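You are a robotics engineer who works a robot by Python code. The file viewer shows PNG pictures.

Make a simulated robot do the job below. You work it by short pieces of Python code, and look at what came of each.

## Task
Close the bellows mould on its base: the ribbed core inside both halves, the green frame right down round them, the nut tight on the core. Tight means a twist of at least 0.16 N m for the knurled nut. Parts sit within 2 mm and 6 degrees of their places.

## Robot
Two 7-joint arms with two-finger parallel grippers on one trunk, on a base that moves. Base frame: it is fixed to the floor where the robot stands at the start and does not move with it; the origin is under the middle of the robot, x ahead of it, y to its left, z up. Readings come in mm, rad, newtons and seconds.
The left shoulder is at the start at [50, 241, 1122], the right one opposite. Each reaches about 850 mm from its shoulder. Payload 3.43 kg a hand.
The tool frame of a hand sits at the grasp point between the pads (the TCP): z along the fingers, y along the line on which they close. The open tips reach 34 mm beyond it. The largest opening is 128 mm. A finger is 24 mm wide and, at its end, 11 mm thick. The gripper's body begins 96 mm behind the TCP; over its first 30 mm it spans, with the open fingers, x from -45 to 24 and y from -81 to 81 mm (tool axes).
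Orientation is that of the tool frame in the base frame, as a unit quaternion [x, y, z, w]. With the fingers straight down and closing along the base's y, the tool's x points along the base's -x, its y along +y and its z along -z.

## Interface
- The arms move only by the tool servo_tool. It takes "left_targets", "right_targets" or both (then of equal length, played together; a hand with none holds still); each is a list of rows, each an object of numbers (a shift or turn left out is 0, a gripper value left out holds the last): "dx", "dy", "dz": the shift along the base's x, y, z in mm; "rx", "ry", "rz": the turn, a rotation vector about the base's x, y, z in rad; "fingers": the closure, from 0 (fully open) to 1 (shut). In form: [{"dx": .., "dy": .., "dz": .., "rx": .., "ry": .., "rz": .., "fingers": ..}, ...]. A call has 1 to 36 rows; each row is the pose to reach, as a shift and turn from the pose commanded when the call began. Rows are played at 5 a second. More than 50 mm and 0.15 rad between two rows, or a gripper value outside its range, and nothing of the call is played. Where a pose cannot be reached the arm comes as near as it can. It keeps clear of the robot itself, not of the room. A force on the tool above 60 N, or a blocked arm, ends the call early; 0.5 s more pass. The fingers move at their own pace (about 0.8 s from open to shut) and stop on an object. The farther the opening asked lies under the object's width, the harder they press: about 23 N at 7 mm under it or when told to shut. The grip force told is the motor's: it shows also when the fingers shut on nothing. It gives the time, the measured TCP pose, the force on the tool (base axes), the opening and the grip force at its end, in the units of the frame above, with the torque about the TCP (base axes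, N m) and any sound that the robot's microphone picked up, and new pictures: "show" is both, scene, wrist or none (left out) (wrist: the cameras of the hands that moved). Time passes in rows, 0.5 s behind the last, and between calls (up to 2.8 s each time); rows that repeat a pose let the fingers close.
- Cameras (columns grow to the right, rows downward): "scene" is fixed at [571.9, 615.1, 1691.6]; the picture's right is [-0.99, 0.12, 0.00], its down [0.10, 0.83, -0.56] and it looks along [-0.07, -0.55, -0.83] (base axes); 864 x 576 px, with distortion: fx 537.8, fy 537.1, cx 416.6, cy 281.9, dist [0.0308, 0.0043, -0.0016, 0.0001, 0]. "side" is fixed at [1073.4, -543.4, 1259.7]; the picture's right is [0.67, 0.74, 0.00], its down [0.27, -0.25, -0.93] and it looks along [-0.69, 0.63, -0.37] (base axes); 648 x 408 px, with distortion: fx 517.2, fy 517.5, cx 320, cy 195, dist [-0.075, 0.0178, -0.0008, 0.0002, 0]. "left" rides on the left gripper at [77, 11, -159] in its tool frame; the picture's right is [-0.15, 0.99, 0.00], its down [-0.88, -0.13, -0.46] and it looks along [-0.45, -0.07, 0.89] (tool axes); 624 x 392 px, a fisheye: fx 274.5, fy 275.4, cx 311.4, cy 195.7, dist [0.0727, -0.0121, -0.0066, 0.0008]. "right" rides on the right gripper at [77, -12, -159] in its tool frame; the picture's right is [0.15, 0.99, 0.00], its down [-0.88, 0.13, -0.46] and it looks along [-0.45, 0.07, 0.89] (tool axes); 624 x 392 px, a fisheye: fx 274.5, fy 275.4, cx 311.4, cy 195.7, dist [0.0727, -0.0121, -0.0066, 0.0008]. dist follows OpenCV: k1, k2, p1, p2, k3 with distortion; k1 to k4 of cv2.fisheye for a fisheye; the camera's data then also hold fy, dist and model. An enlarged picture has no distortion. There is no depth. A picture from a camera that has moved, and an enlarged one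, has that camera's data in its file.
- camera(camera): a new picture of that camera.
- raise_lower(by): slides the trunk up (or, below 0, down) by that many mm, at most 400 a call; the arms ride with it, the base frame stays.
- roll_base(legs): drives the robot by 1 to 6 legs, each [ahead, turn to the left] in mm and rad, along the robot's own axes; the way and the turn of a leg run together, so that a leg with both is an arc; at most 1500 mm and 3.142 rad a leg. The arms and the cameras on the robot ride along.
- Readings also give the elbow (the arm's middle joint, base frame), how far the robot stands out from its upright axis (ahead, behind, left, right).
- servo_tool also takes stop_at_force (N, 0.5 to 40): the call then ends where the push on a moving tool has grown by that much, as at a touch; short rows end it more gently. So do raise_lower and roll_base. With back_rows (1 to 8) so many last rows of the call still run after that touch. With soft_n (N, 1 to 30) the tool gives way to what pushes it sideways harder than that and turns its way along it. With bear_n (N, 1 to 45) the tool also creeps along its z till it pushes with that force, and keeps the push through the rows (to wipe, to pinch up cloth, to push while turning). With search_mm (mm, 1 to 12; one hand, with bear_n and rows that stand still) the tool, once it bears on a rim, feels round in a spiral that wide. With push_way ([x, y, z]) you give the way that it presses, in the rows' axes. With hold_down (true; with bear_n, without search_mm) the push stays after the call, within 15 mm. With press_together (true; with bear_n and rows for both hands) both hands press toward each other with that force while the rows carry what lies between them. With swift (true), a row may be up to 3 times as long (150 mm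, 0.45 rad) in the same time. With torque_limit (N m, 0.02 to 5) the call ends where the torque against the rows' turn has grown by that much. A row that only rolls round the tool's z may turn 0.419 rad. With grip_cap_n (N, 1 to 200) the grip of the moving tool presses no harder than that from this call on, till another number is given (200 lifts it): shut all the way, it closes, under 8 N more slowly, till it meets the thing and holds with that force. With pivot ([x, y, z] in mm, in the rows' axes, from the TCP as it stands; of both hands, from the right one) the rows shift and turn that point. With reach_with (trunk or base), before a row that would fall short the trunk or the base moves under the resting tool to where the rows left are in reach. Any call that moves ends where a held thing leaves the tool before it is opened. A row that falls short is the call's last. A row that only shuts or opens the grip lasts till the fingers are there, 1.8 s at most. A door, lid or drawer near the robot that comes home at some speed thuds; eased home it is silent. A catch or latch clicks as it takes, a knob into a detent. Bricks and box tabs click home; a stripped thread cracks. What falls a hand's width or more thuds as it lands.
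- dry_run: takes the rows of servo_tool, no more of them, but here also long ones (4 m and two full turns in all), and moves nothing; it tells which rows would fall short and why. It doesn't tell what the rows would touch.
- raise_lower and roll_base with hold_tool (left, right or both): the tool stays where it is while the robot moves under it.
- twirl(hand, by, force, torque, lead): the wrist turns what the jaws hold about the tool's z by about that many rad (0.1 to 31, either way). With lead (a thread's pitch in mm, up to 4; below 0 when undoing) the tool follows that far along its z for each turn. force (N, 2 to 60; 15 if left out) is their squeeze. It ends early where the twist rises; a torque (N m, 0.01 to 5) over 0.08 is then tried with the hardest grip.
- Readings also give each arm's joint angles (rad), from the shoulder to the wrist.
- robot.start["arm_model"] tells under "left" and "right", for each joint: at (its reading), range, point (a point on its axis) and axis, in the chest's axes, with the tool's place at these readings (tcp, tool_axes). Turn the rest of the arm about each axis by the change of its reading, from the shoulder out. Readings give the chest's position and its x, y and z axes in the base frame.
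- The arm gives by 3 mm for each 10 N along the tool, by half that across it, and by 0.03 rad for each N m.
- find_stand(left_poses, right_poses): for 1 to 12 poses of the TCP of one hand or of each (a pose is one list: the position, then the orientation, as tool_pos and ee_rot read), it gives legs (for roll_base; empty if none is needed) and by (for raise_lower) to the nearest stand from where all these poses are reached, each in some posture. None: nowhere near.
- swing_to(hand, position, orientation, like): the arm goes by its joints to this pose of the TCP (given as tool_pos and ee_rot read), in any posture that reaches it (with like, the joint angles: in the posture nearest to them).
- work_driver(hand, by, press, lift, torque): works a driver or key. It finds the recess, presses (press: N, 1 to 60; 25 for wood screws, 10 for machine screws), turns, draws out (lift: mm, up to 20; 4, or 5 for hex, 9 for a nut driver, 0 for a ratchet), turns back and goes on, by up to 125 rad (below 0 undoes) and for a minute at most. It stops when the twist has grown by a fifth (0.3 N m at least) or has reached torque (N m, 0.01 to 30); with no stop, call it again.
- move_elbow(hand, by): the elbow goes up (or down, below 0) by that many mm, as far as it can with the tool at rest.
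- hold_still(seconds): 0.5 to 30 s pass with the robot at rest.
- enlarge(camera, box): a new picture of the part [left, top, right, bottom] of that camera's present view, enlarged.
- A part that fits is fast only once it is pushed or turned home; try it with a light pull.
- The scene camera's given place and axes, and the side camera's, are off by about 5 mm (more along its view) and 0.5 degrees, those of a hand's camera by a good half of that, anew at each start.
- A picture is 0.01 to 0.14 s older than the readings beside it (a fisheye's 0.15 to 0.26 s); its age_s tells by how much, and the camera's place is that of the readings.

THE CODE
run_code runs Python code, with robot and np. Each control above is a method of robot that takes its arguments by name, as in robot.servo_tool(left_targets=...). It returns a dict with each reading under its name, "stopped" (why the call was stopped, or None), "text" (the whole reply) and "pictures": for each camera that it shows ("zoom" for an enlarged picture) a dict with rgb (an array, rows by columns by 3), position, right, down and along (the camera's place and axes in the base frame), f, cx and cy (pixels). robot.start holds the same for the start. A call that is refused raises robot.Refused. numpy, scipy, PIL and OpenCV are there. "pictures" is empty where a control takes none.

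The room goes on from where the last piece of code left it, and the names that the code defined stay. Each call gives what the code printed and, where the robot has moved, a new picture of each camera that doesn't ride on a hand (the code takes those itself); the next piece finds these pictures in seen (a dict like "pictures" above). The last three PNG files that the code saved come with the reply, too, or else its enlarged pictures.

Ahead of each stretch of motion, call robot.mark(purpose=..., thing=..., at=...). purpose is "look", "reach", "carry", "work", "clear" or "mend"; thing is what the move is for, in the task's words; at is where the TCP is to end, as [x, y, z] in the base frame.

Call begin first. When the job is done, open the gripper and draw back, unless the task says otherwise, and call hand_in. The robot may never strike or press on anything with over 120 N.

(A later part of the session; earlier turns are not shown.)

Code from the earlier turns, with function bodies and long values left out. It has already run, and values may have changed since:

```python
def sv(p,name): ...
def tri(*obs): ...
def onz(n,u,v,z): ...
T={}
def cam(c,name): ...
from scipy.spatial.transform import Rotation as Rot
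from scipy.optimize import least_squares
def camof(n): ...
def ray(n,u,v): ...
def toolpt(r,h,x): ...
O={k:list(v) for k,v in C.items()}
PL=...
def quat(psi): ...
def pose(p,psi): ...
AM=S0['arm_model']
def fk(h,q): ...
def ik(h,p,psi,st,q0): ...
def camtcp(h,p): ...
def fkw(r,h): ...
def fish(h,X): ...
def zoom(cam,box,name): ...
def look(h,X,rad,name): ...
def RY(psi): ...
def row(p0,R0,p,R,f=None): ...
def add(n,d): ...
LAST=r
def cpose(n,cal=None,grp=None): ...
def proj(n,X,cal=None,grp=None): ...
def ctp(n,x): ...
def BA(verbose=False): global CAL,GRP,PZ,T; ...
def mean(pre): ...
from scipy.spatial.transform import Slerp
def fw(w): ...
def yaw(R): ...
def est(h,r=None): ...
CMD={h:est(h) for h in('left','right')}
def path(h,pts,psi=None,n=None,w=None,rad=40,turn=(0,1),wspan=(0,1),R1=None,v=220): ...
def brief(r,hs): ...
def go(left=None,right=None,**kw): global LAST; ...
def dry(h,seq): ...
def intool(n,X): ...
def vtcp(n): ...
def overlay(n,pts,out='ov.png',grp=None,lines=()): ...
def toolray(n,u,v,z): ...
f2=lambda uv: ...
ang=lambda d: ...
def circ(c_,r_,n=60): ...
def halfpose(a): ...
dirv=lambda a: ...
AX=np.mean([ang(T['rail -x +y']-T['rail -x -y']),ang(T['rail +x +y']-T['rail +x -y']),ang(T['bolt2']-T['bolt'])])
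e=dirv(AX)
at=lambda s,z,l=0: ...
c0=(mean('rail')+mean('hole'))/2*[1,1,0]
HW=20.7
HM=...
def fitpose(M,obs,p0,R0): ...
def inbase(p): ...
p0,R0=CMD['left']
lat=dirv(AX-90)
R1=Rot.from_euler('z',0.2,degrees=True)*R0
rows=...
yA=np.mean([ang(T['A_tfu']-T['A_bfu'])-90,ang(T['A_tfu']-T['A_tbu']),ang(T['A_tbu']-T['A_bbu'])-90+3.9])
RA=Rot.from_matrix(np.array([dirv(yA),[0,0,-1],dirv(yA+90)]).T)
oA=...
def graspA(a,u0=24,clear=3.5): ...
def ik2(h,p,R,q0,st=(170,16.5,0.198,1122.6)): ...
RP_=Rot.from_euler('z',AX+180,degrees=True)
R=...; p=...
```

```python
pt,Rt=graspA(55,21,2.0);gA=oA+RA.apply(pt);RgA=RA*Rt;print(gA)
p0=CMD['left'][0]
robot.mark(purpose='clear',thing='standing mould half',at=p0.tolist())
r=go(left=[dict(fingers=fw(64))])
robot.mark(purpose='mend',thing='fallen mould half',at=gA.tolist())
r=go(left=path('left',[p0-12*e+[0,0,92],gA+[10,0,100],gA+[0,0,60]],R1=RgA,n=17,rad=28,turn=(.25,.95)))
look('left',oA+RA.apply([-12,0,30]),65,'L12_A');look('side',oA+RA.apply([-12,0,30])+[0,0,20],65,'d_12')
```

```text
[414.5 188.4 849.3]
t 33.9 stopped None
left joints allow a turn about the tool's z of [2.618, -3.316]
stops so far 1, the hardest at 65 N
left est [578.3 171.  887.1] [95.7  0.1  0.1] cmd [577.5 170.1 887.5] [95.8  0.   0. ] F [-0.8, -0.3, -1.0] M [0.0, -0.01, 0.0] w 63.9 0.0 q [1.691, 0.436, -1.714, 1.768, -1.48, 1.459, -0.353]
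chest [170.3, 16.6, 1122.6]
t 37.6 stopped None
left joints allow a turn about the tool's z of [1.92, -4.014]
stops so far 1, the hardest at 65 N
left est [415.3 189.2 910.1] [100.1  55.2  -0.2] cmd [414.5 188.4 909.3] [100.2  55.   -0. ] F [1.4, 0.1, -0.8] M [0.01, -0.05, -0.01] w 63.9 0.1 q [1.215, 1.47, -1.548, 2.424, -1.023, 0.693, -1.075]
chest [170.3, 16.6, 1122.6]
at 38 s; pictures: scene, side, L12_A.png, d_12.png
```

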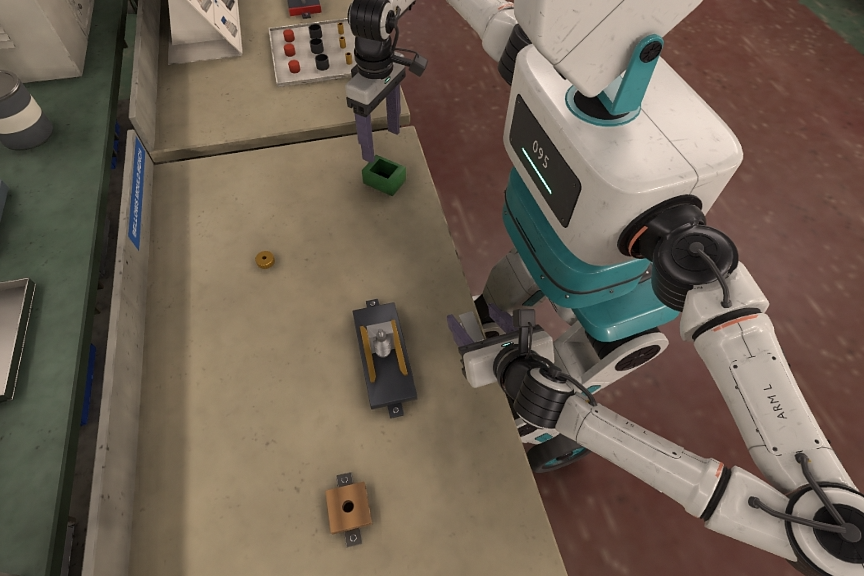

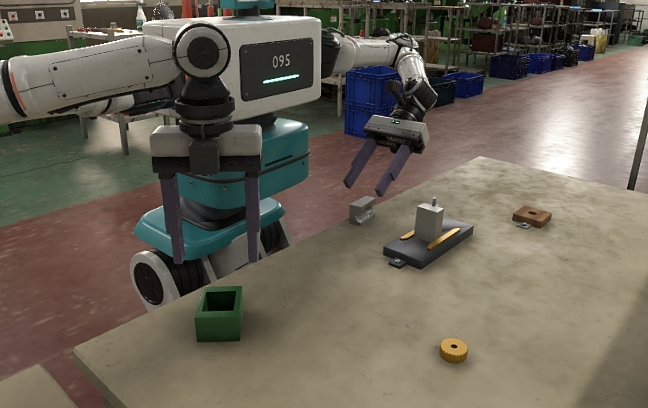

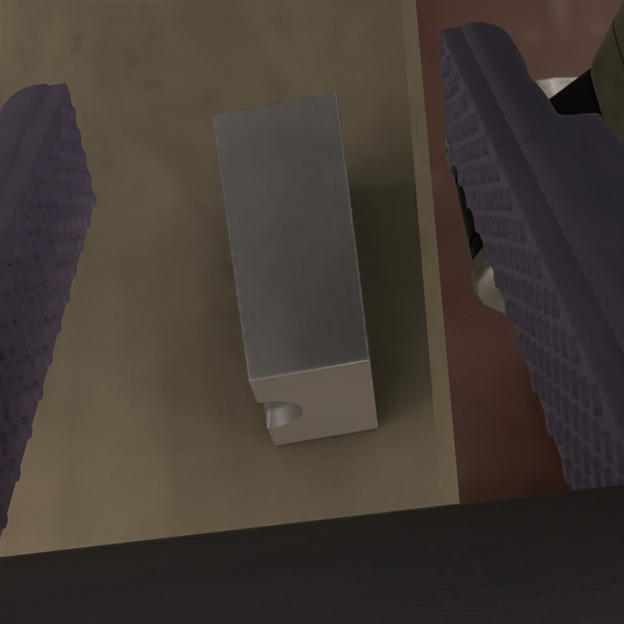

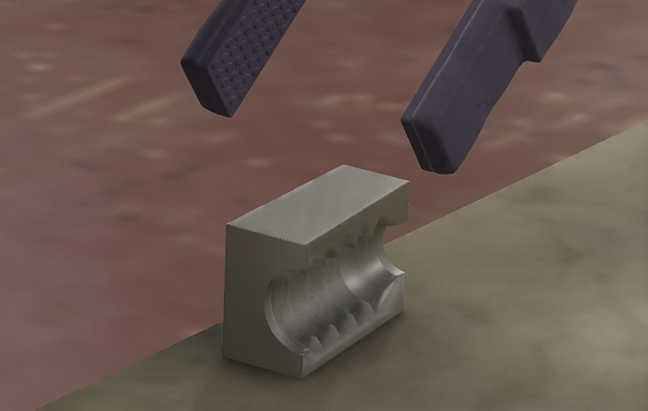

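```python
for k in list(O):
    O[k]=[o for o in O[k] if o[0]!='L7_B']
PL['table'].remove('A_bbd')
add('L12_A',{'A_bfu':(213,116),'A_bbu':(336,92),'A_tfu':(250,380),'A_tbu':(368,359),'A_tfd':(274,445),'A_tbd':(377,427)})
BA()
oA=np.mean([T[a]-RA.apply(HM[b]) for a,b in[('A_tfu','tf-'),('A_tbu','tb-'),('A_bfu','bf-'),('A_tfd','tf+'),('A_tbd','tb+'),('A_bbu','bb-')]],0)
gA=oA+RA.apply(pt);v=vtcp('L12_A');print(oA,gA,v[0],yaw(v[1]))
if np.linalg.norm(v[0]-gA-[0,0,60])<4:
    CMD['left']=v
    r=go(left=path('left',[gA+[0,0,7]],R1=RgA,n=6,w=48,wspan=(.6,1)))
    r=go(left=path('left',[gA],R1=RgA,n=2),stop_at_force=4)
look('left',oA+RA.apply([-12,0,30]),55,'L13_A');look('side',oA+RA.apply([-12,0,30]),50,'d_13')
```

```text
cost 99.8221866135347 352 {'scene': array([ 1.5, -1.7,  0.7, -0.7,  3.4,  8.9]), 'side': array([ 0.4,  2.9, -2.2,  1.2, -2.1, -7.7]), 'left': array([-1.2, -1.1,  0.7,  1.7,  1.6,  2.4]), 'right': array([ 1.8, -1. , -0.8,  1.5,  0.4,  0.5])} {'L0': array([ 0.2,  0.1,  0.2,  0. ,  0.3, -0.5]), 'L1': array([-0.2,  0.1, -0.5, -0.7, -0. ,  0.5]), 'L10': array([ 0.2, -0.1,  0. ,  0.2,  0.4,  0.1]), 'L12': array([ 0.2,  1. , -0.3, -1.3,  0.5,  0.9]), 'L2': array([-0.3, -1.5,  0.1,  1.5, -1.6,  0.7]), 'L3': array([ 0.9,  0.5,  0.2, -0.9,  0.8, -0.4]), 'L5': array([-0.8,  0.9, -2.3, -1. , -1.2,  0.2]), 'L8': array([-0.4, -0.5,  0.9,  1.9,  0.1, -1.7]), 'R0': array([ 0.1,  0.1, -0.1, -0.3,  0.2,  0.4]), 'R1': array([-0.1, -0.2, -0.1,  0.7, -0.6, -0.1]), 'R3': array([ 0.2,  0.2, -0.1, -0.4,  0.7, -0.5])} {'base': 837.0, 'rail': 842.3, 'htop': 879.3, 'table': 819.6, 'ftop': 859.1, 'blk': 835.3, 'bolt': 828.4, 'kb': 825.5, 'Aup': 861.3}
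 bad base -y -x R1_base [2.5 0.5]
 bad hole -y+x L0_base [ 2.1 -1.3]
 bad hole +y-x s_base2 [2.5 0.3]
 bad hole +y-x R0_base [2.5 1. ]
 bad blk3 s_core [-2.8 -0.1]
 bad hAb1 d_halves [ 3.3 -0.6]
[('d_lf', [-0.8, 0.0]), ('d_rf', [-1.9, -0.6]), ('s_rf', [0.4, 0.7]), ('L0_f', [1.6, -0.5]), ('L0_f', [-0.4, -0.2]), ('R0_f', [0.5, -0.3]), ('R0_f', [-1.1, 0.1]), ('d_2', [0.4, -1.1])]
[436.1 142.4 840.5] [414.6 187.7 849.9] [415.1 189.4 910.2] [100.2  55.2  -0.2]
t 39.2 stopped None
left joints allow a turn about the tool's z of [1.745, -4.189]
stops so far 1, the hardest at 65 N
left est [414.1 186.8 855.8] [99.9 54.8 -0.2] cmd [414.6 187.7 856.9] [100.2  55.    0. ] F [-0.2, -0.7, -0.5] M [0.02, 0.02, -0.01] w 48.0 0.0 q [1.094, 1.403, -1.62, 2.351, -1.098, 0.597, -1.175]
chest [170.3, 16.6, 1122.6]
t 40.0 stopped None
left joints allow a turn about the tool's z of [1.745, -4.538]
stops so far 1, the hardest at 65 N
left est [414.4 187.2 849.8] [99.9 54.8 -0.2] cmd [414.6 187.7 849.9] [100.2  55.    0. ] F [0.0, -0.5, -0.1] M [0.01, 0.01, 0.0] w 48.0 0.0 q [1.08, 1.395, -1.627, 2.34, -1.101, 0.586, -1.189]
chest [170.3, 16.6, 1122.6]
at 40 s; pictures: scene, side, L13_A.png, d_13.png
```

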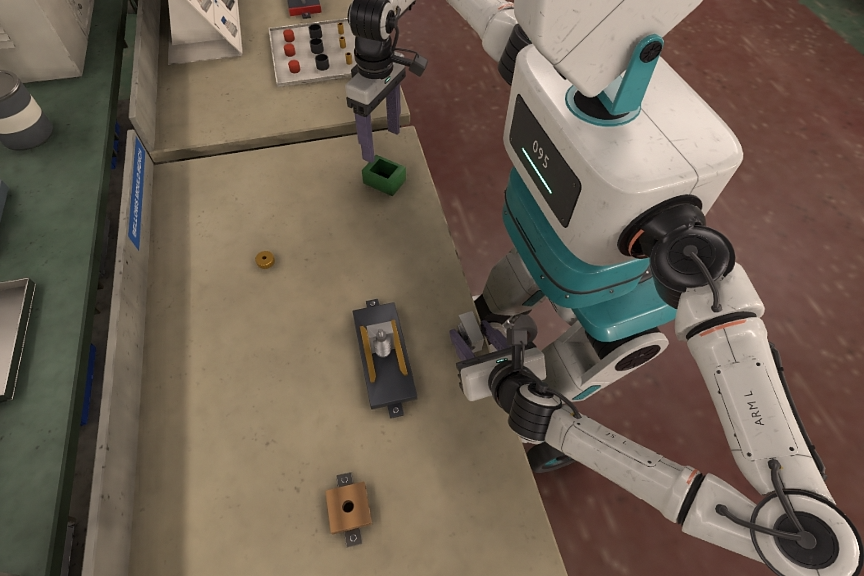

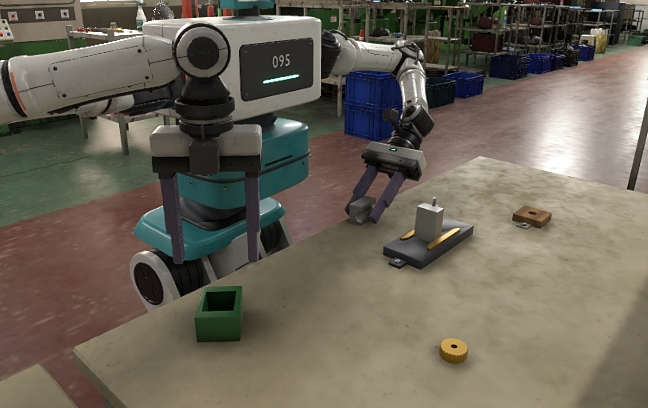

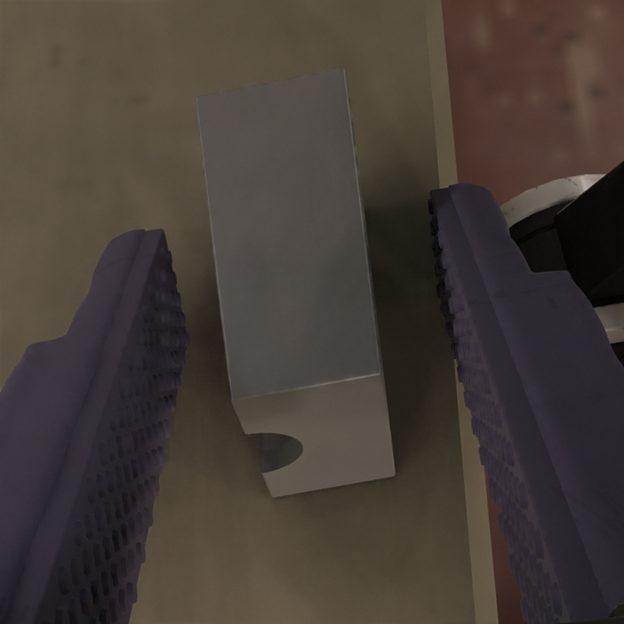

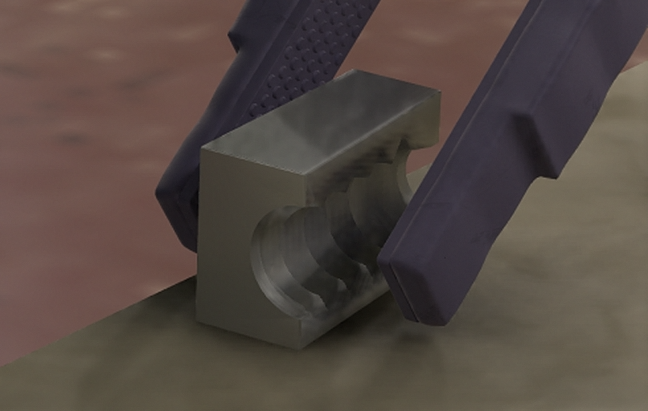

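```python
r=go(left=[dict(fingers=1.0)])
look('left',oA+RA.apply([-12,0,30]),55,'L14_A');look('side',oA+RA.apply([-12,0,30]),50,'d_14')
```

```text
t 40.9 stopped None
left joints allow a turn about the tool's z of [1.745, -4.538]
stops so far 1, the hardest at 65 N
left est [414.3 187.2 849.8] [99.9 54.8 -0.2] cmd [414.6 187.7 849.9] [100.2  55.    0. ] F [0.1, -0.7, -0.4] M [0.02, -0.03, -0.02] w 24.8 22.8 q [1.08, 1.395, -1.627, 2.34, -1.101, 0.586, -1.189]
chest [170.3, 16.6, 1122.6]
at 41 s; pictures: scene, side, L14_A.png, d_14.png
```

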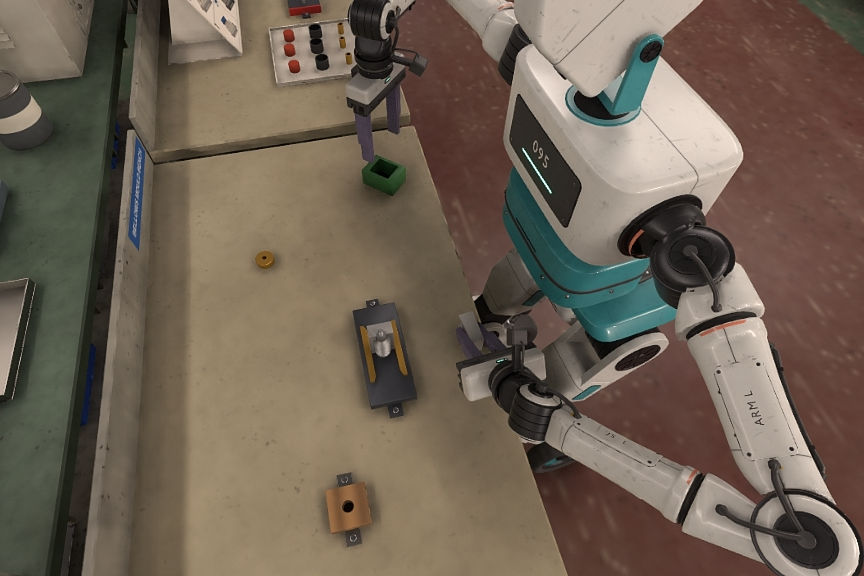

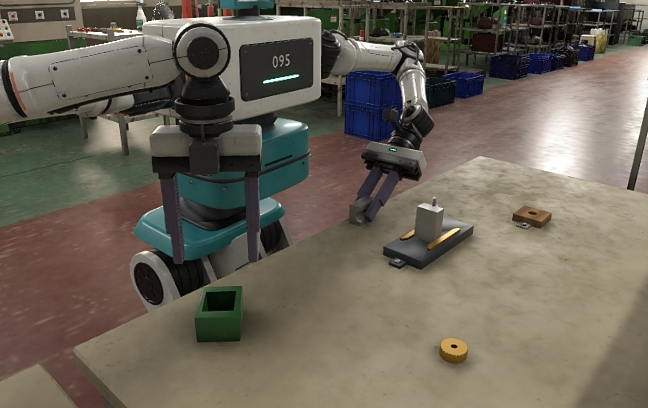

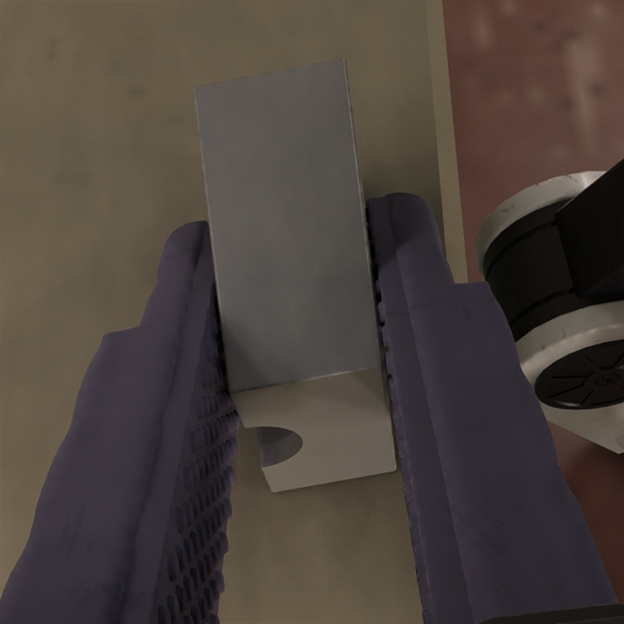

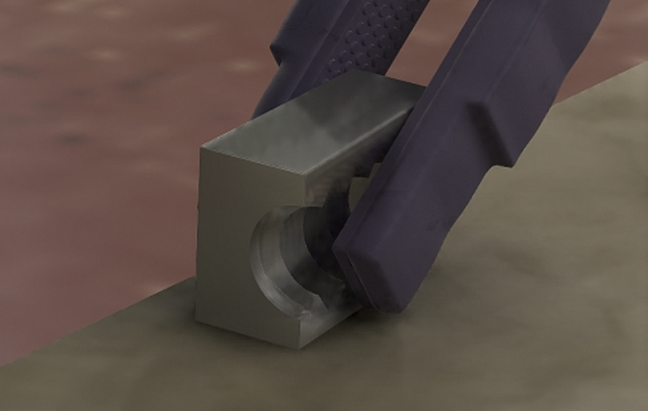

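```python
c0=(mean('rail')+mean('hole'))/2*[1,1,0];zb=PZ['base']
pP=at(56,zb)+RP_.apply(pt);RgP=RP_*Rt
rows=path('left',[gA+[0,0,65],pP+[-45,12,45],pP+[0,0,34],pP+[0,0,15]],R1=RgP,n=26,rad=30,turn=(.13,.95))
print(robot.dry_run(left_targets=rows)['text'])
hp=np.array([Rt.inv().apply(np.array(v)-pt) for v in HM.values()]+[[x,y,z] for x in(-12,12) for y in(-30,30) for z in(34,0,-40)]+[[x,y,-96] for x in(-45,24) for y in(-81,0,81)]+[[100,11,-150]])
mz=[];mc=[]
for w in rows:
    P=CMD['left'][0]+[w['dx'],w['dy'],w['dz']]+(Rot.from_rotvec([w['rx'],w['ry'],w['rz']])*CMD['left'][1]).apply(hp)
    mz.append(P[:,2].min());mc.append(np.hypot(np.linalg.norm(P[:,:2]-c0[:2],axis=1),np.maximum(P[:,2]-913,0)).min())
print(np.round(mz),np.round(mc))
if min(mc)>33:
    robot.mark(purpose='mend',thing='fallen mould half',at=pP.tolist())
    r=go(left=rows)
    look('left',at(55,868),70,'L15_A');look('side',at(60,872),55,'d_15');look('scene',at(55,865),60,'s_15')
```

```text
every row is in reach
[821. 823. 827. 833. 840. 847. 856. 864. 870. 871. 869. 868. 867. 867. 868. 869. 870. 870. 869. 868. 867. 863. 859. 855. 853. 852.] [125. 126. 126. 127. 128. 129. 128. 125. 117. 107.  96.  87.  78.  71.  65.  61.  58.  54.  48.  42.  39.  38.  38.  37.  37.  37.]
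t 46.3 stopped None
left joints allow a turn about the tool's z of [1.92, -5.236]
stops so far 1, the hardest at 65 N
left est [559.8 249.8 899.9] [  3.9 -35.3   2.8] cmd [560.6 249.9 900.9] [  4.2 -35.    2.4] F [0.3, 0.1, -1.1] M [0.0, 0.03, 0.01] w 24.8 22.4 q [1.574, 0.829, -1.723, 2.402, -2.302, 1.463, -1.611]
chest [170.1, 16.5, 1127.4]
at 46 s; pictures: scene, side, L15_A.png, d_15.png, s_15.png
```

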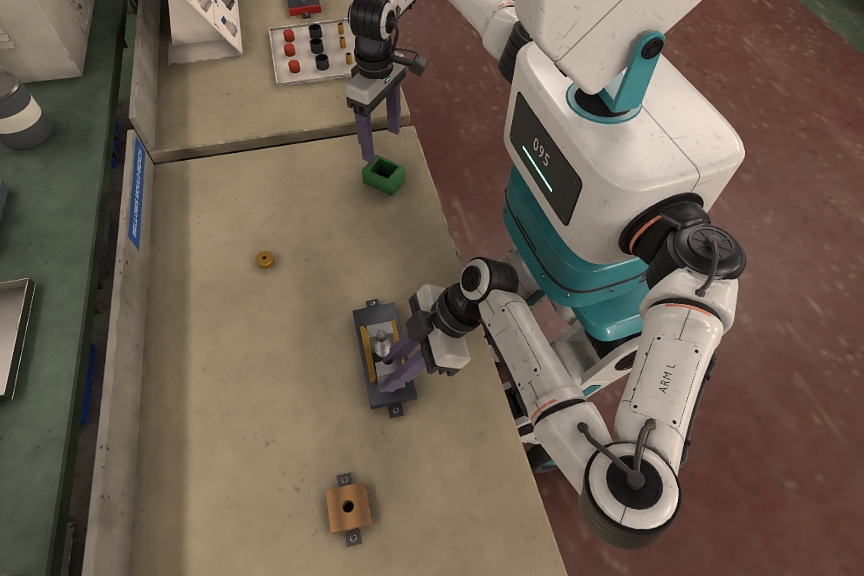

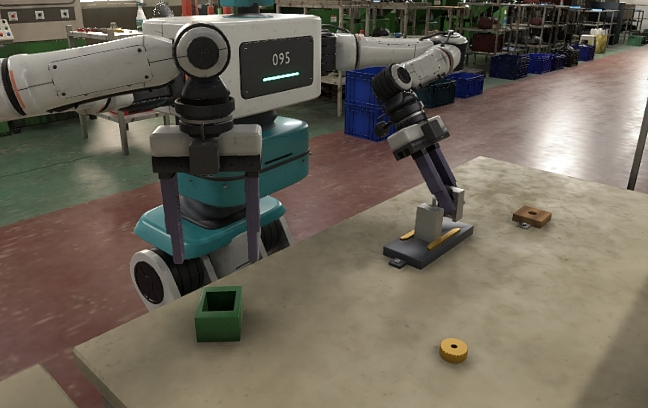

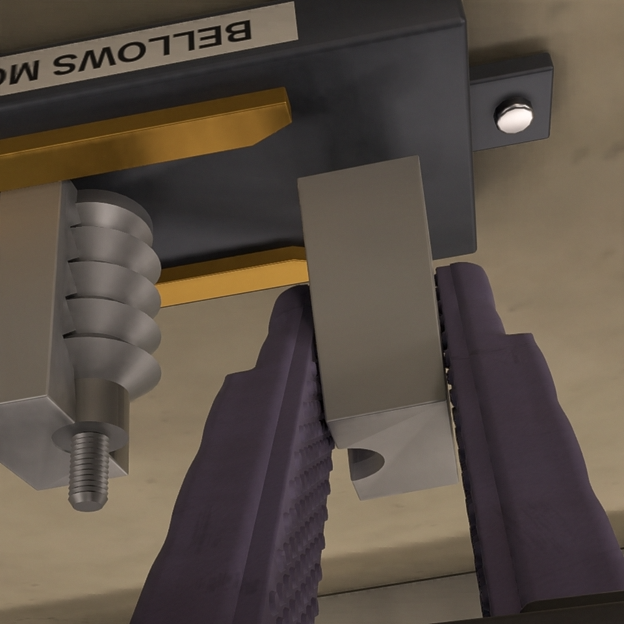

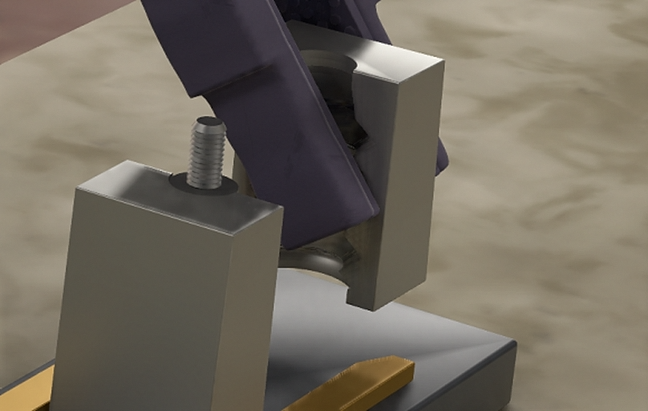

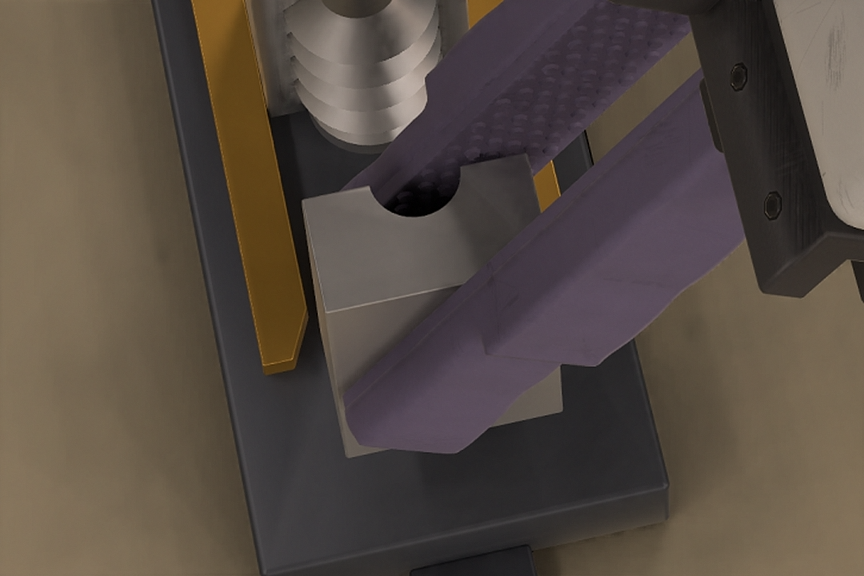

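```python
add('L15_A',{'bolt2':(514,119.5),'rail -x +y':(289,99),'rail +x +y':(307,282) if False else None} if False else {'bolt2':(514,119.5),'rail -x +y':(289,99),'base +y +x':(477,252)})
BA()
c0=(mean('rail')+mean('hole'))/2*[1,1,0];zb=PZ['base']
ob={'d_15':{'tf+':(399,83),'tb+':(445,60),'bf+':(373,311),'bb+':(426,280)},'s_15':{'tf+':(302,199),'tf-':(528,153),'tb+':(326,312),'bb+':(347,458),'bb-':(563,411)}}
p,R=fitpose(HM,ob,at(56,850),RP_);print(inbase(p),R.as_euler('ZYX',degrees=True))
ob['L15_A']={'bf-':(298,179),'bb-':(419,155),'tf-':(326,420),'tb-':(446,401),'tf+':(360,499),'tb+':(457,483)}
p,R=fitpose(HM,ob,at(56,850),RP_);print(inbase(p),R.as_euler('ZYX',degrees=True),AX-180)
```

```text
cost 110.11337511503746 358 {'scene': array([ 0.9, -1.2,  0.7, -0.6,  4. ,  8.3]), 'side': array([ 0.7,  3.5, -2.3,  1.4, -2.4, -7.6]), 'left': array([-1.3, -0.9,  1.1,  2.4,  2. ,  2.2]), 'right': array([ 1.7, -0.9, -0.5,  1.9,  0.8,  0.6])} {'L0': array([ 0.3,  0. ,  0.1,  0.3,  0.3, -0.4]), 'L1': array([-0.1, -0. , -0.6, -0.6,  0.2,  0.6]), 'L10': array([ 0.2, -0.1,  0. ,  0.2,  0.4,  0.1]), 'L12': array([ 0.2,  1.3, -0.4, -1.5,  0.5,  0.9]), 'L15': array([-0.5,  2.3,  0.1, -0.5, -0.2, -0.7]), 'L2': array([-0.1, -1.6,  0.1,  1.3, -1.5,  1. ]), 'L3': array([ 1.1,  0.3,  0.3, -0.8,  0.8, -0.4]), 'L5': array([-0.7,  0.7, -2.3, -0.9, -1.2,  0.4]), 'L8': array([-0.3, -0.8,  0.8,  2. ,  0.1, -1.6]), 'R0': array([ 0.1,  0.1, -0.1, -0.2,  0.2,  0.3]), 'R1': array([-0. , -0.2, -0.1,  0.7, -0.6, -0. ]), 'R3': array([ 0.2,  0.1, -0.1, -0.2,  0.8, -0.5])} {'base': 836.5, 'rail': 841.7, 'htop': 878.8, 'table': 819.1, 'ftop': 858.6, 'blk': 834.8, 'bolt': 827.7, 'kb': 824.9, 'Aup': 860.8}
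 bad base -y -x R1_base [2.5 0.5]
 bad hole +y-x s_base2 [2.6 0.3]
 bad hole +y-x R0_base [2.5 1. ]
 bad blk3 s_core [-2.8 -0.1]
 bad rail -x +y L15_A [-1.5  3.1]
 bad hAb1 d_halves [ 3.2 -0.6]
[('d_lf', [-0.9, -0.3]), ('d_rf', [-2.0, -1.0]), ('s_rf', [0.6, 0.4]), ('L0_f', [1.5, -0.6]), ('L0_f', [-0.3, -0.3]), ('R0_f', [0.4, -0.2]), ('R0_f', [-1.0, 0.2]), ('d_2', [0.3, -1.5])]
res [ 0.7  0.  -0.6 -0.4  0.1  0.1 -0.8 -0.1  1.2  0.5 -1.7  0.3 -0.1 -0.8  0.9 -0.5 -1.3  0.7]
[54.6 -1.1 15.2] [-84.4  -0.6   0.1]
res [ 1.8 -1.   0.5 -1.7  0.3 -1.4 -0.6 -1.9 -1.1 -1.2 -4.  -2.  -2.4 -2.7  0.5 -1.7 -1.5 -1.   1.7 -6.8  0.1 -5.5  1.8 -5.2  0.1 -7.2  0.6 -5.7  0.2 -6.4]
[54.6 -1.1 15.8] [-84.3  -0.5  -0.2] -84.3978228024149
at 46 s; pictures: none, as the robot has not moved
```

```python
del ob['L15_A'];p,R=fitpose(HM,ob,at(56,850),RP_)
D=RP_*R.inv();p0,R0=CMD['left'];p1=at(54.6,zb)+D.apply(p0-p);R1=D*R0
rows=[row(p0,R0,p1+[0,0,d],R1) for d in(11.5,7,3.5,1,-0.6)]
r=go(left=rows,stop_at_force=5)
look('side',at(60,865),55,'d_16')
```

```text
res [ 0.7  0.  -0.6 -0.4  0.1  0.1 -0.8 -0.1  1.2  0.5 -1.7  0.3 -0.1 -0.8  0.9 -0.5 -1.3  0.7]
t 47.5 stopped None
left joints allow a turn about the tool's z of [1.92, -5.411]
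stops so far 1, the hardest at 65 N
left est [562.1 249.1 886.3] [  3.5 -35.1   3.3] cmd [561.9 249.5 885.2] [  3.7 -34.8   3.2] F [-1.3, 0.9, 2.4] M [0.05, -0.06, -0.03] w 24.8 22.5 q [1.546, 0.813, -1.747, 2.381, -2.342, 1.456, -1.607]
chest [170.0, 16.3, 1127.5]
at 48 s; pictures: scene, side, d_16.png
```

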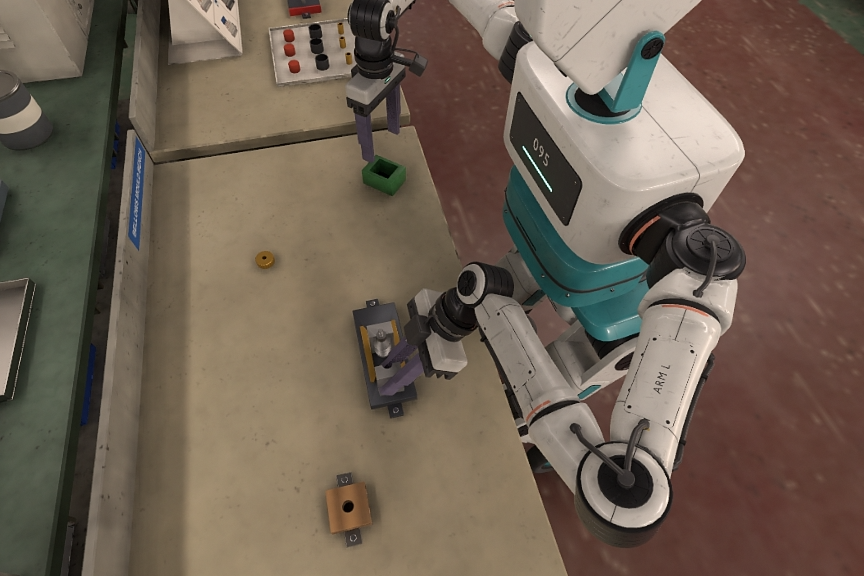

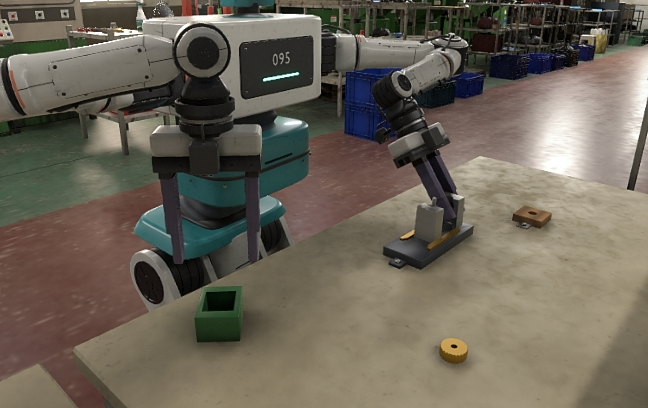

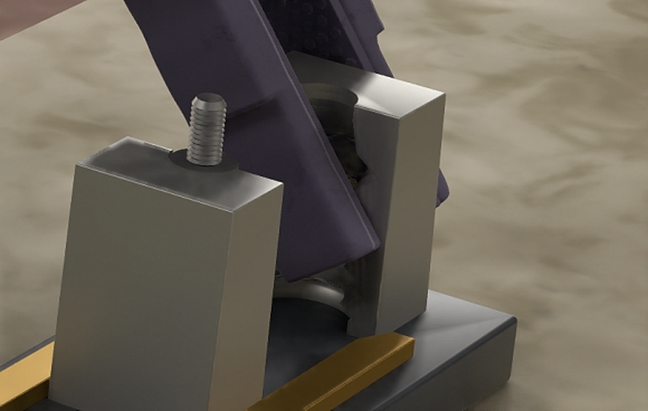

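```python
def ease(t,a=.25):
    t=np.clip(t,0,1);m=1/(1-a)
    return m*t*t/(2*a) if t<a else (1-m*(1-t)**2/(2*a) if t>1-a else m*(t-a/2))
robot.mark(purpose='mend',thing='fallen mould half',at=at(69.1,887.5).tolist())
r=go(left=[dict(fingers=fw(47))])
p0,R0=CMD['left'];p1=at(69.1,956);wv=(RY(AX)*R0.inv()).as_rotvec();rows=[]
for i in range(1,23):
    a=ease(i/8,.35);b=ease((i-6)/16,.2)
    rows.append(row(p0,R0,p0+(p1-p0)*[b,b,a],Rot.from_rotvec(wv*b)*R0,fw(68) if i>12 else None))
d=robot.dry_run(left_targets=rows)['text'];print(d)
if 'every' in d:
    r=go(left=rows)
    look('left',at(50,868),75,'L17_A');look('side',at(60,865),55,'d_17');look('scene',at(55,865),60,'s_17')
```

```text
t 48.4 stopped None
left joints allow a turn about the tool's z of [1.92, -5.411]
stops so far 1, the hardest at 65 N
left est [561.6 249.6 884.2] [  3.5 -35.1   3.5] cmd [561.9 249.5 885.2] [  3.7 -34.8   3.2] F [-0.1, 0.1, 0.2] M [0.02, -0.05, 0.0] w 46.7 0.1 q [1.543, 0.812, -1.752, 2.381, -2.351, 1.456, -1.604]
chest [170.0, 16.3, 1127.3]
every row is in reach
t 53.0 stopped None
left joints allow a turn about the tool's z of [2.443, -3.491]
stops so far 1, the hardest at 65 N
left est [569.6 251.6 955.9] [95.3 -0.3  0.2] cmd [569.8 252.8 956. ] [95.6  0.   0. ] F [0.5, 0.0, 0.1] M [0.0, 0.0, 0.01] w 67.6 0.0 q [1.653, 0.66, -1.449, 1.82, -1.464, 1.728, -0.506]
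chest [170.0, 16.8, 1120.7]
at 53 s; pictures: scene, side, L17_A.png, d_17.png, s_17.png
```

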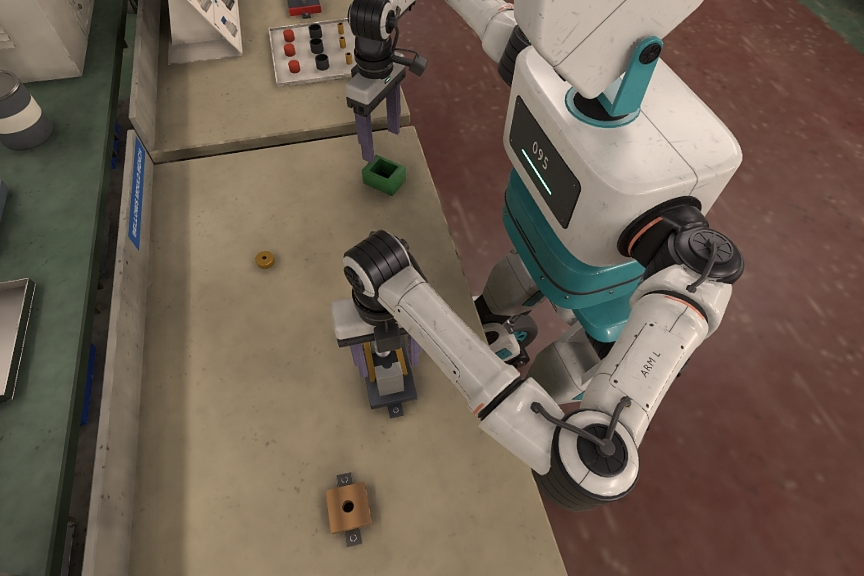

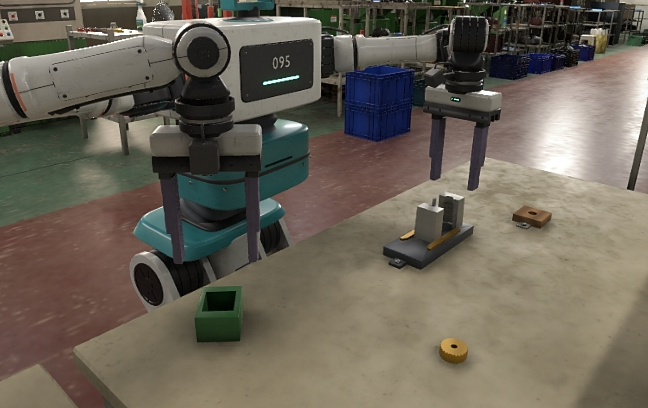

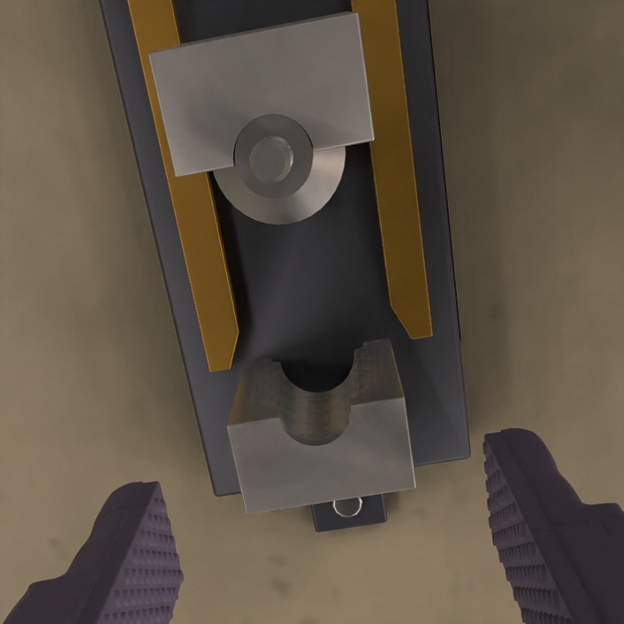

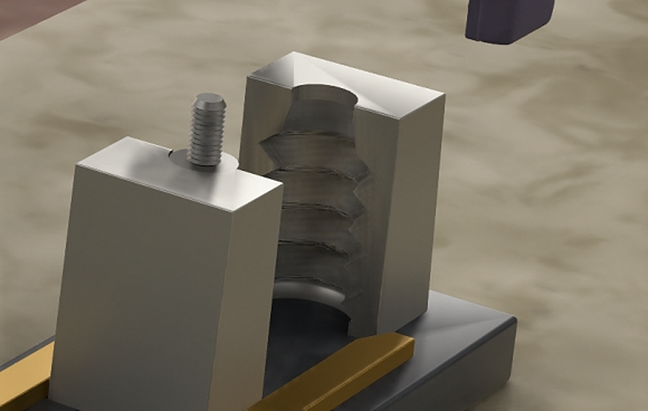

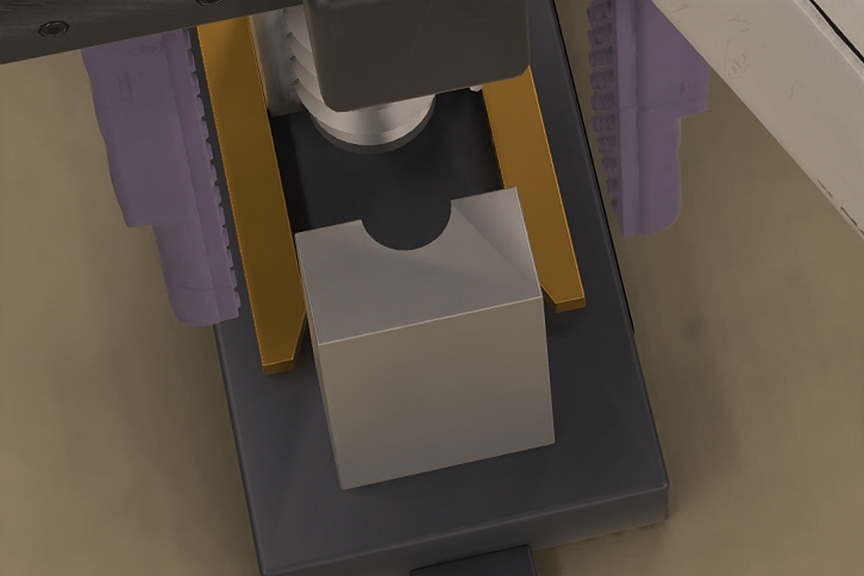

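```python
add('L17_A',{'rail -x +y':(432,336),'rail +x +y':(210,371.5),'base +y +x':(215,497),'base +y -x':(471,458),'bolt2':(347.5,503)})
BA()
c0=(mean('rail')+mean('hole'))/2*[1,1,0];zb=PZ['base']
ob={'d_17':{'tf+':(399,119),'tb+':(445,94),'tf-':(247,76),'tb-':(293,52)},'s_17':{'tf+':(295,234),'tf-':(516,187),'tb+':(319,345),'tb-':(542,295),'bb+':(341,490),'bb-':(555,442)}}
p,R=fitpose(HM,ob,at(56,850),RP_);sA=inbase(p);print(sA,R.as_euler('ZYX',degrees=True))
v=vtcp('L17_A');print(inbase(v[0]),yaw(v[1]))
CMD['left']=v
g=at(sA[0]+14.5,zb+51,0)
robot.mark(purpose='reach',thing='second mould half',at=g.tolist())
r=go(left=path('left',[g],AX,n=7,turn=(0,.5)))
if not r['stopped'] and np.linalg.norm(est('left')[0]-g)<2.5:
    r=go(left=[dict(fingers=1.0)])
look('left',at(45,860),75,'L18_A');look('side',at(60,865),55,'d_18');look('scene',at(55,865),60,'s_18')
```

```text
cost 114.01790488308623 368 {'scene': array([ 1. , -1.4,  1. , -0.6,  3.8,  8.5]), 'side': array([ 0.5,  3.4, -2.2,  1.4, -2.3, -7.5]), 'left': array([-1.4, -0.8,  1.2,  2.2,  1.7,  2.3]), 'right': array([ 1.7, -0.9, -0.4,  1.8,  0.5,  0.7])} {'L0': array([ 0.3,  0. ,  0.1,  0.3,  0.3, -0.5]), 'L1': array([-0.2, -0. , -0.6, -0.5,  0.2,  0.5]), 'L10': array([ 0.3, -0.3, -0. ,  0.6,  0.6,  0.2]), 'L12': array([ 0.3,  0.9, -0.4, -1.3,  0.7,  0.8]), 'L15': array([-0.5,  2.4,  0. , -0.5, -0.2, -0.7]), 'L17': array([-0.3,  0.5,  0.3, -1.4, -1.3,  0.4]), 'L2': array([-0.2, -1.8,  0.1,  1.6, -1.5,  0.8]), 'L3': array([ 1. ,  0.2,  0.2, -0.6,  0.8, -0.4]), 'L5': array([-0.7,  0.6, -2.5, -0.9, -1.2,  0.4]), 'L8': array([-0.3, -0.7,  0.8,  2. ,  0.1, -1.8]), 'R0': array([ 0.1,  0.1, -0. , -0.2,  0.2,  0.4]), 'R1': array([-0.1, -0.2, -0.1,  0.8, -0.7, -0. ]), 'R3': array([ 0.2,  0.1, -0.1, -0.3,  0.8, -0.5])} {'base':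 836.7, 'rail': 841.8, 'htop': 878.9, 'table': 819.3, 'ftop': 858.7, 'blk': 834.9, 'bolt': 827.9, 'kb': 825.0, 'Aup': 860.9}
 bad hole +y-x s_base2 [2.5 0.3]
 bad hole +y-x R0_base [2.5 1. ]
 bad blk3 s_core [-2.8 -0.1]
 bad rail -x +y L15_A [-1.8  3.3]
 bad hAb1 d_halves [ 3.3 -0.6]
[('d_lf', [-0.8, -0.3]), ('d_rf', [-1.9, -1.0]), ('s_rf', [0.7, 0.5]), ('L0_f', [1.7, -0.7]), ('L0_f', [-0.1, -0.4]), ('R0_f', [0.5, -0.2]), ('R0_f', [-0.9, 0.2]), ('d_2', [0.4, -1.5])]
res [ 1.7  0.3 -0.3 -0.1  0.7  0.  -0.1  0.   1.1  0.2 -0.2 -0.2  0.2 -0.9 -0.2  0.3  1.8 -0.5 -1.3  0.4]
[54.7  0.9  0.6] [-83.9  -0.   -0. ]
[ 68.8  -0.2 119.1] [95.2 -0.3  0.1]
t 54.7 stopped None
left joints allow a turn about the tool's z of [2.443, -3.491]
stops so far 1, the hardest at 65 N
left est [570.2 252.  888. ] [95.7  0.3 -0.1] cmd [569.9 252.6 887.7] [95.6  0.   0. ] F [0.6, 0.0, -0.7] M [-0.03, 0.0, -0.01] w 67.6 0.0 q [1.531, 0.682, -1.511, 1.854, -1.592, 1.607, -0.501]
chest [169.9, 16.9, 1120.7]
t 55.9 stopped None
left joints allow a turn about the tool's z of [2.443, -3.491]
stops so far 1, the hardest at 65 N
left est [570.3 252.1 887.9] [95.7  0.4 -0.1] cmd [569.9 252.6 887.7] [95.6  0.   0. ] F [0.8, -0.3, 0.3] M [-0.01, 0.03, -0.01] w 42.1 22.8 q [1.531, 0.682, -1.511, 1.852, -1.59, 1.607, -0.501]
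chest [169.9, 16.9, 1120.7]
at 56 s; pictures: scene, side, L18_A.png, d_18.png, s_18.png
```

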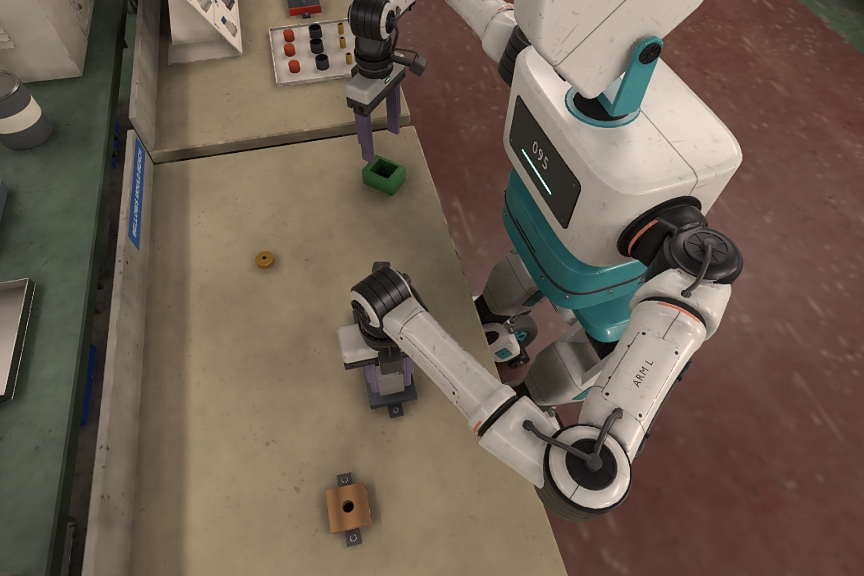

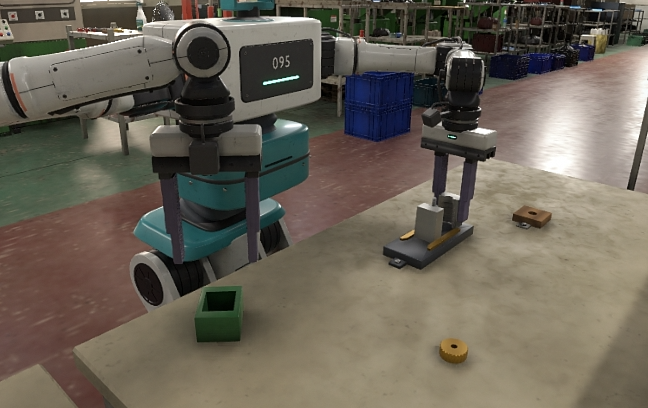

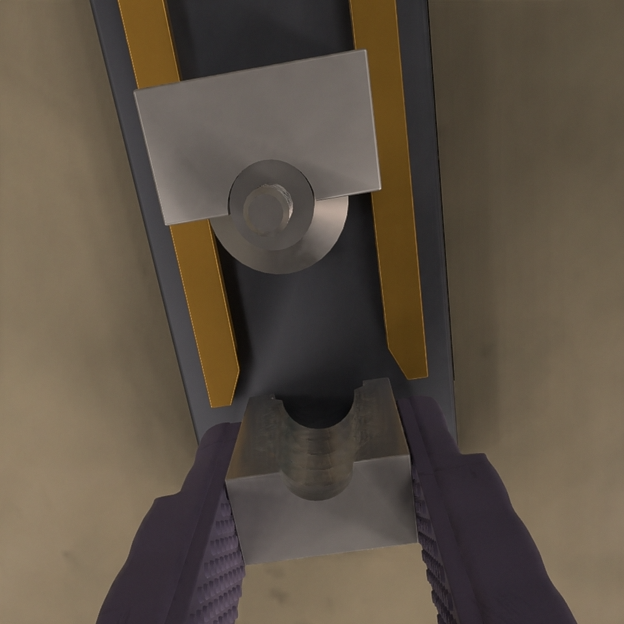

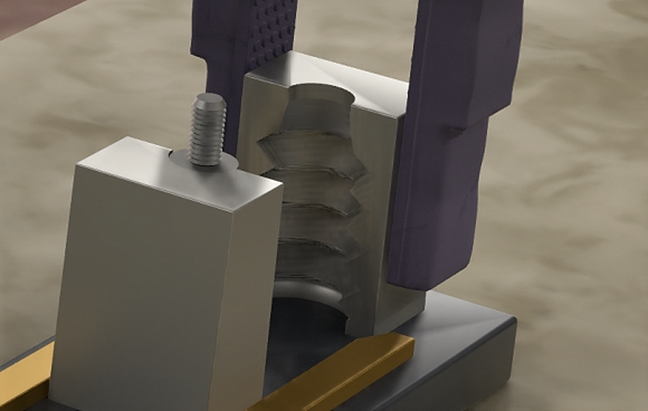

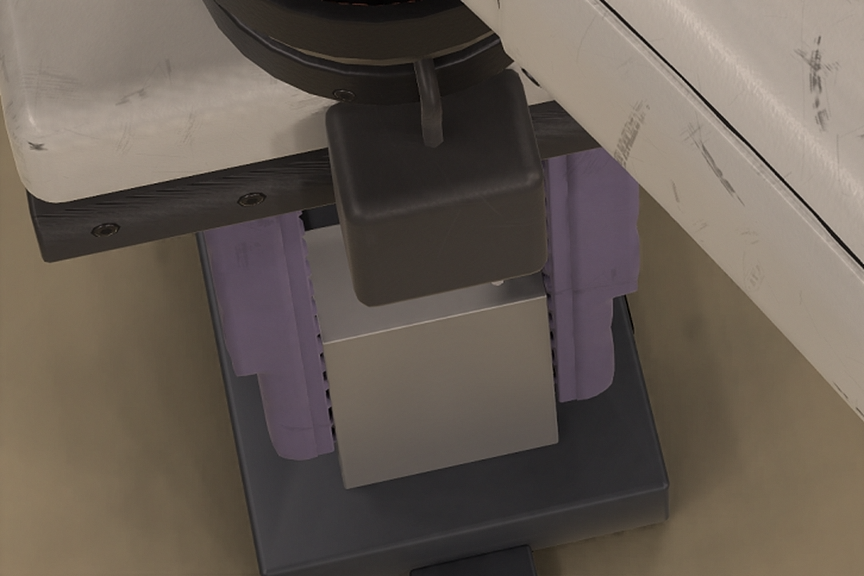

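```python
p0,R0=CMD['left']
robot.mark(purpose='carry',thing='second mould half',at=(p0-54.8*e).tolist())
rows=[row(p0,R0,p0-s*e+[0,0,.3],R0) for s in(2.5,7,12,17,22,27,32,37,42,46.5,50,52.7,54.2,54.8)]
r=go(left=rows,stop_at_force=8)
look('left',at(0,870),60,'L19_A');look('side',at(0,870),55,'d_19');look('scene',at(0,865),55,'s_19')
```

```text
t 58.9 stopped None
left joints allow a turn about the tool's z of [2.618, -3.316]
stops so far 1, the hardest at 65 N
left est [574.6 199.  888. ] [95.7  0.3 -0.1] cmd [575.2 198.1 888. ] [95.6  0.   0. ] F [-0.4, 0.1, 1.8] M [0.03, 0.03, 0.01] w 42.1 23.1 q [1.529, 0.529, -1.511, 1.808, -1.597, 1.613, -0.393]
chest [169.9, 16.9, 1120.7]
at 59 s; pictures: scene, side, L19_A.png, d_19.png, s_19.png
```

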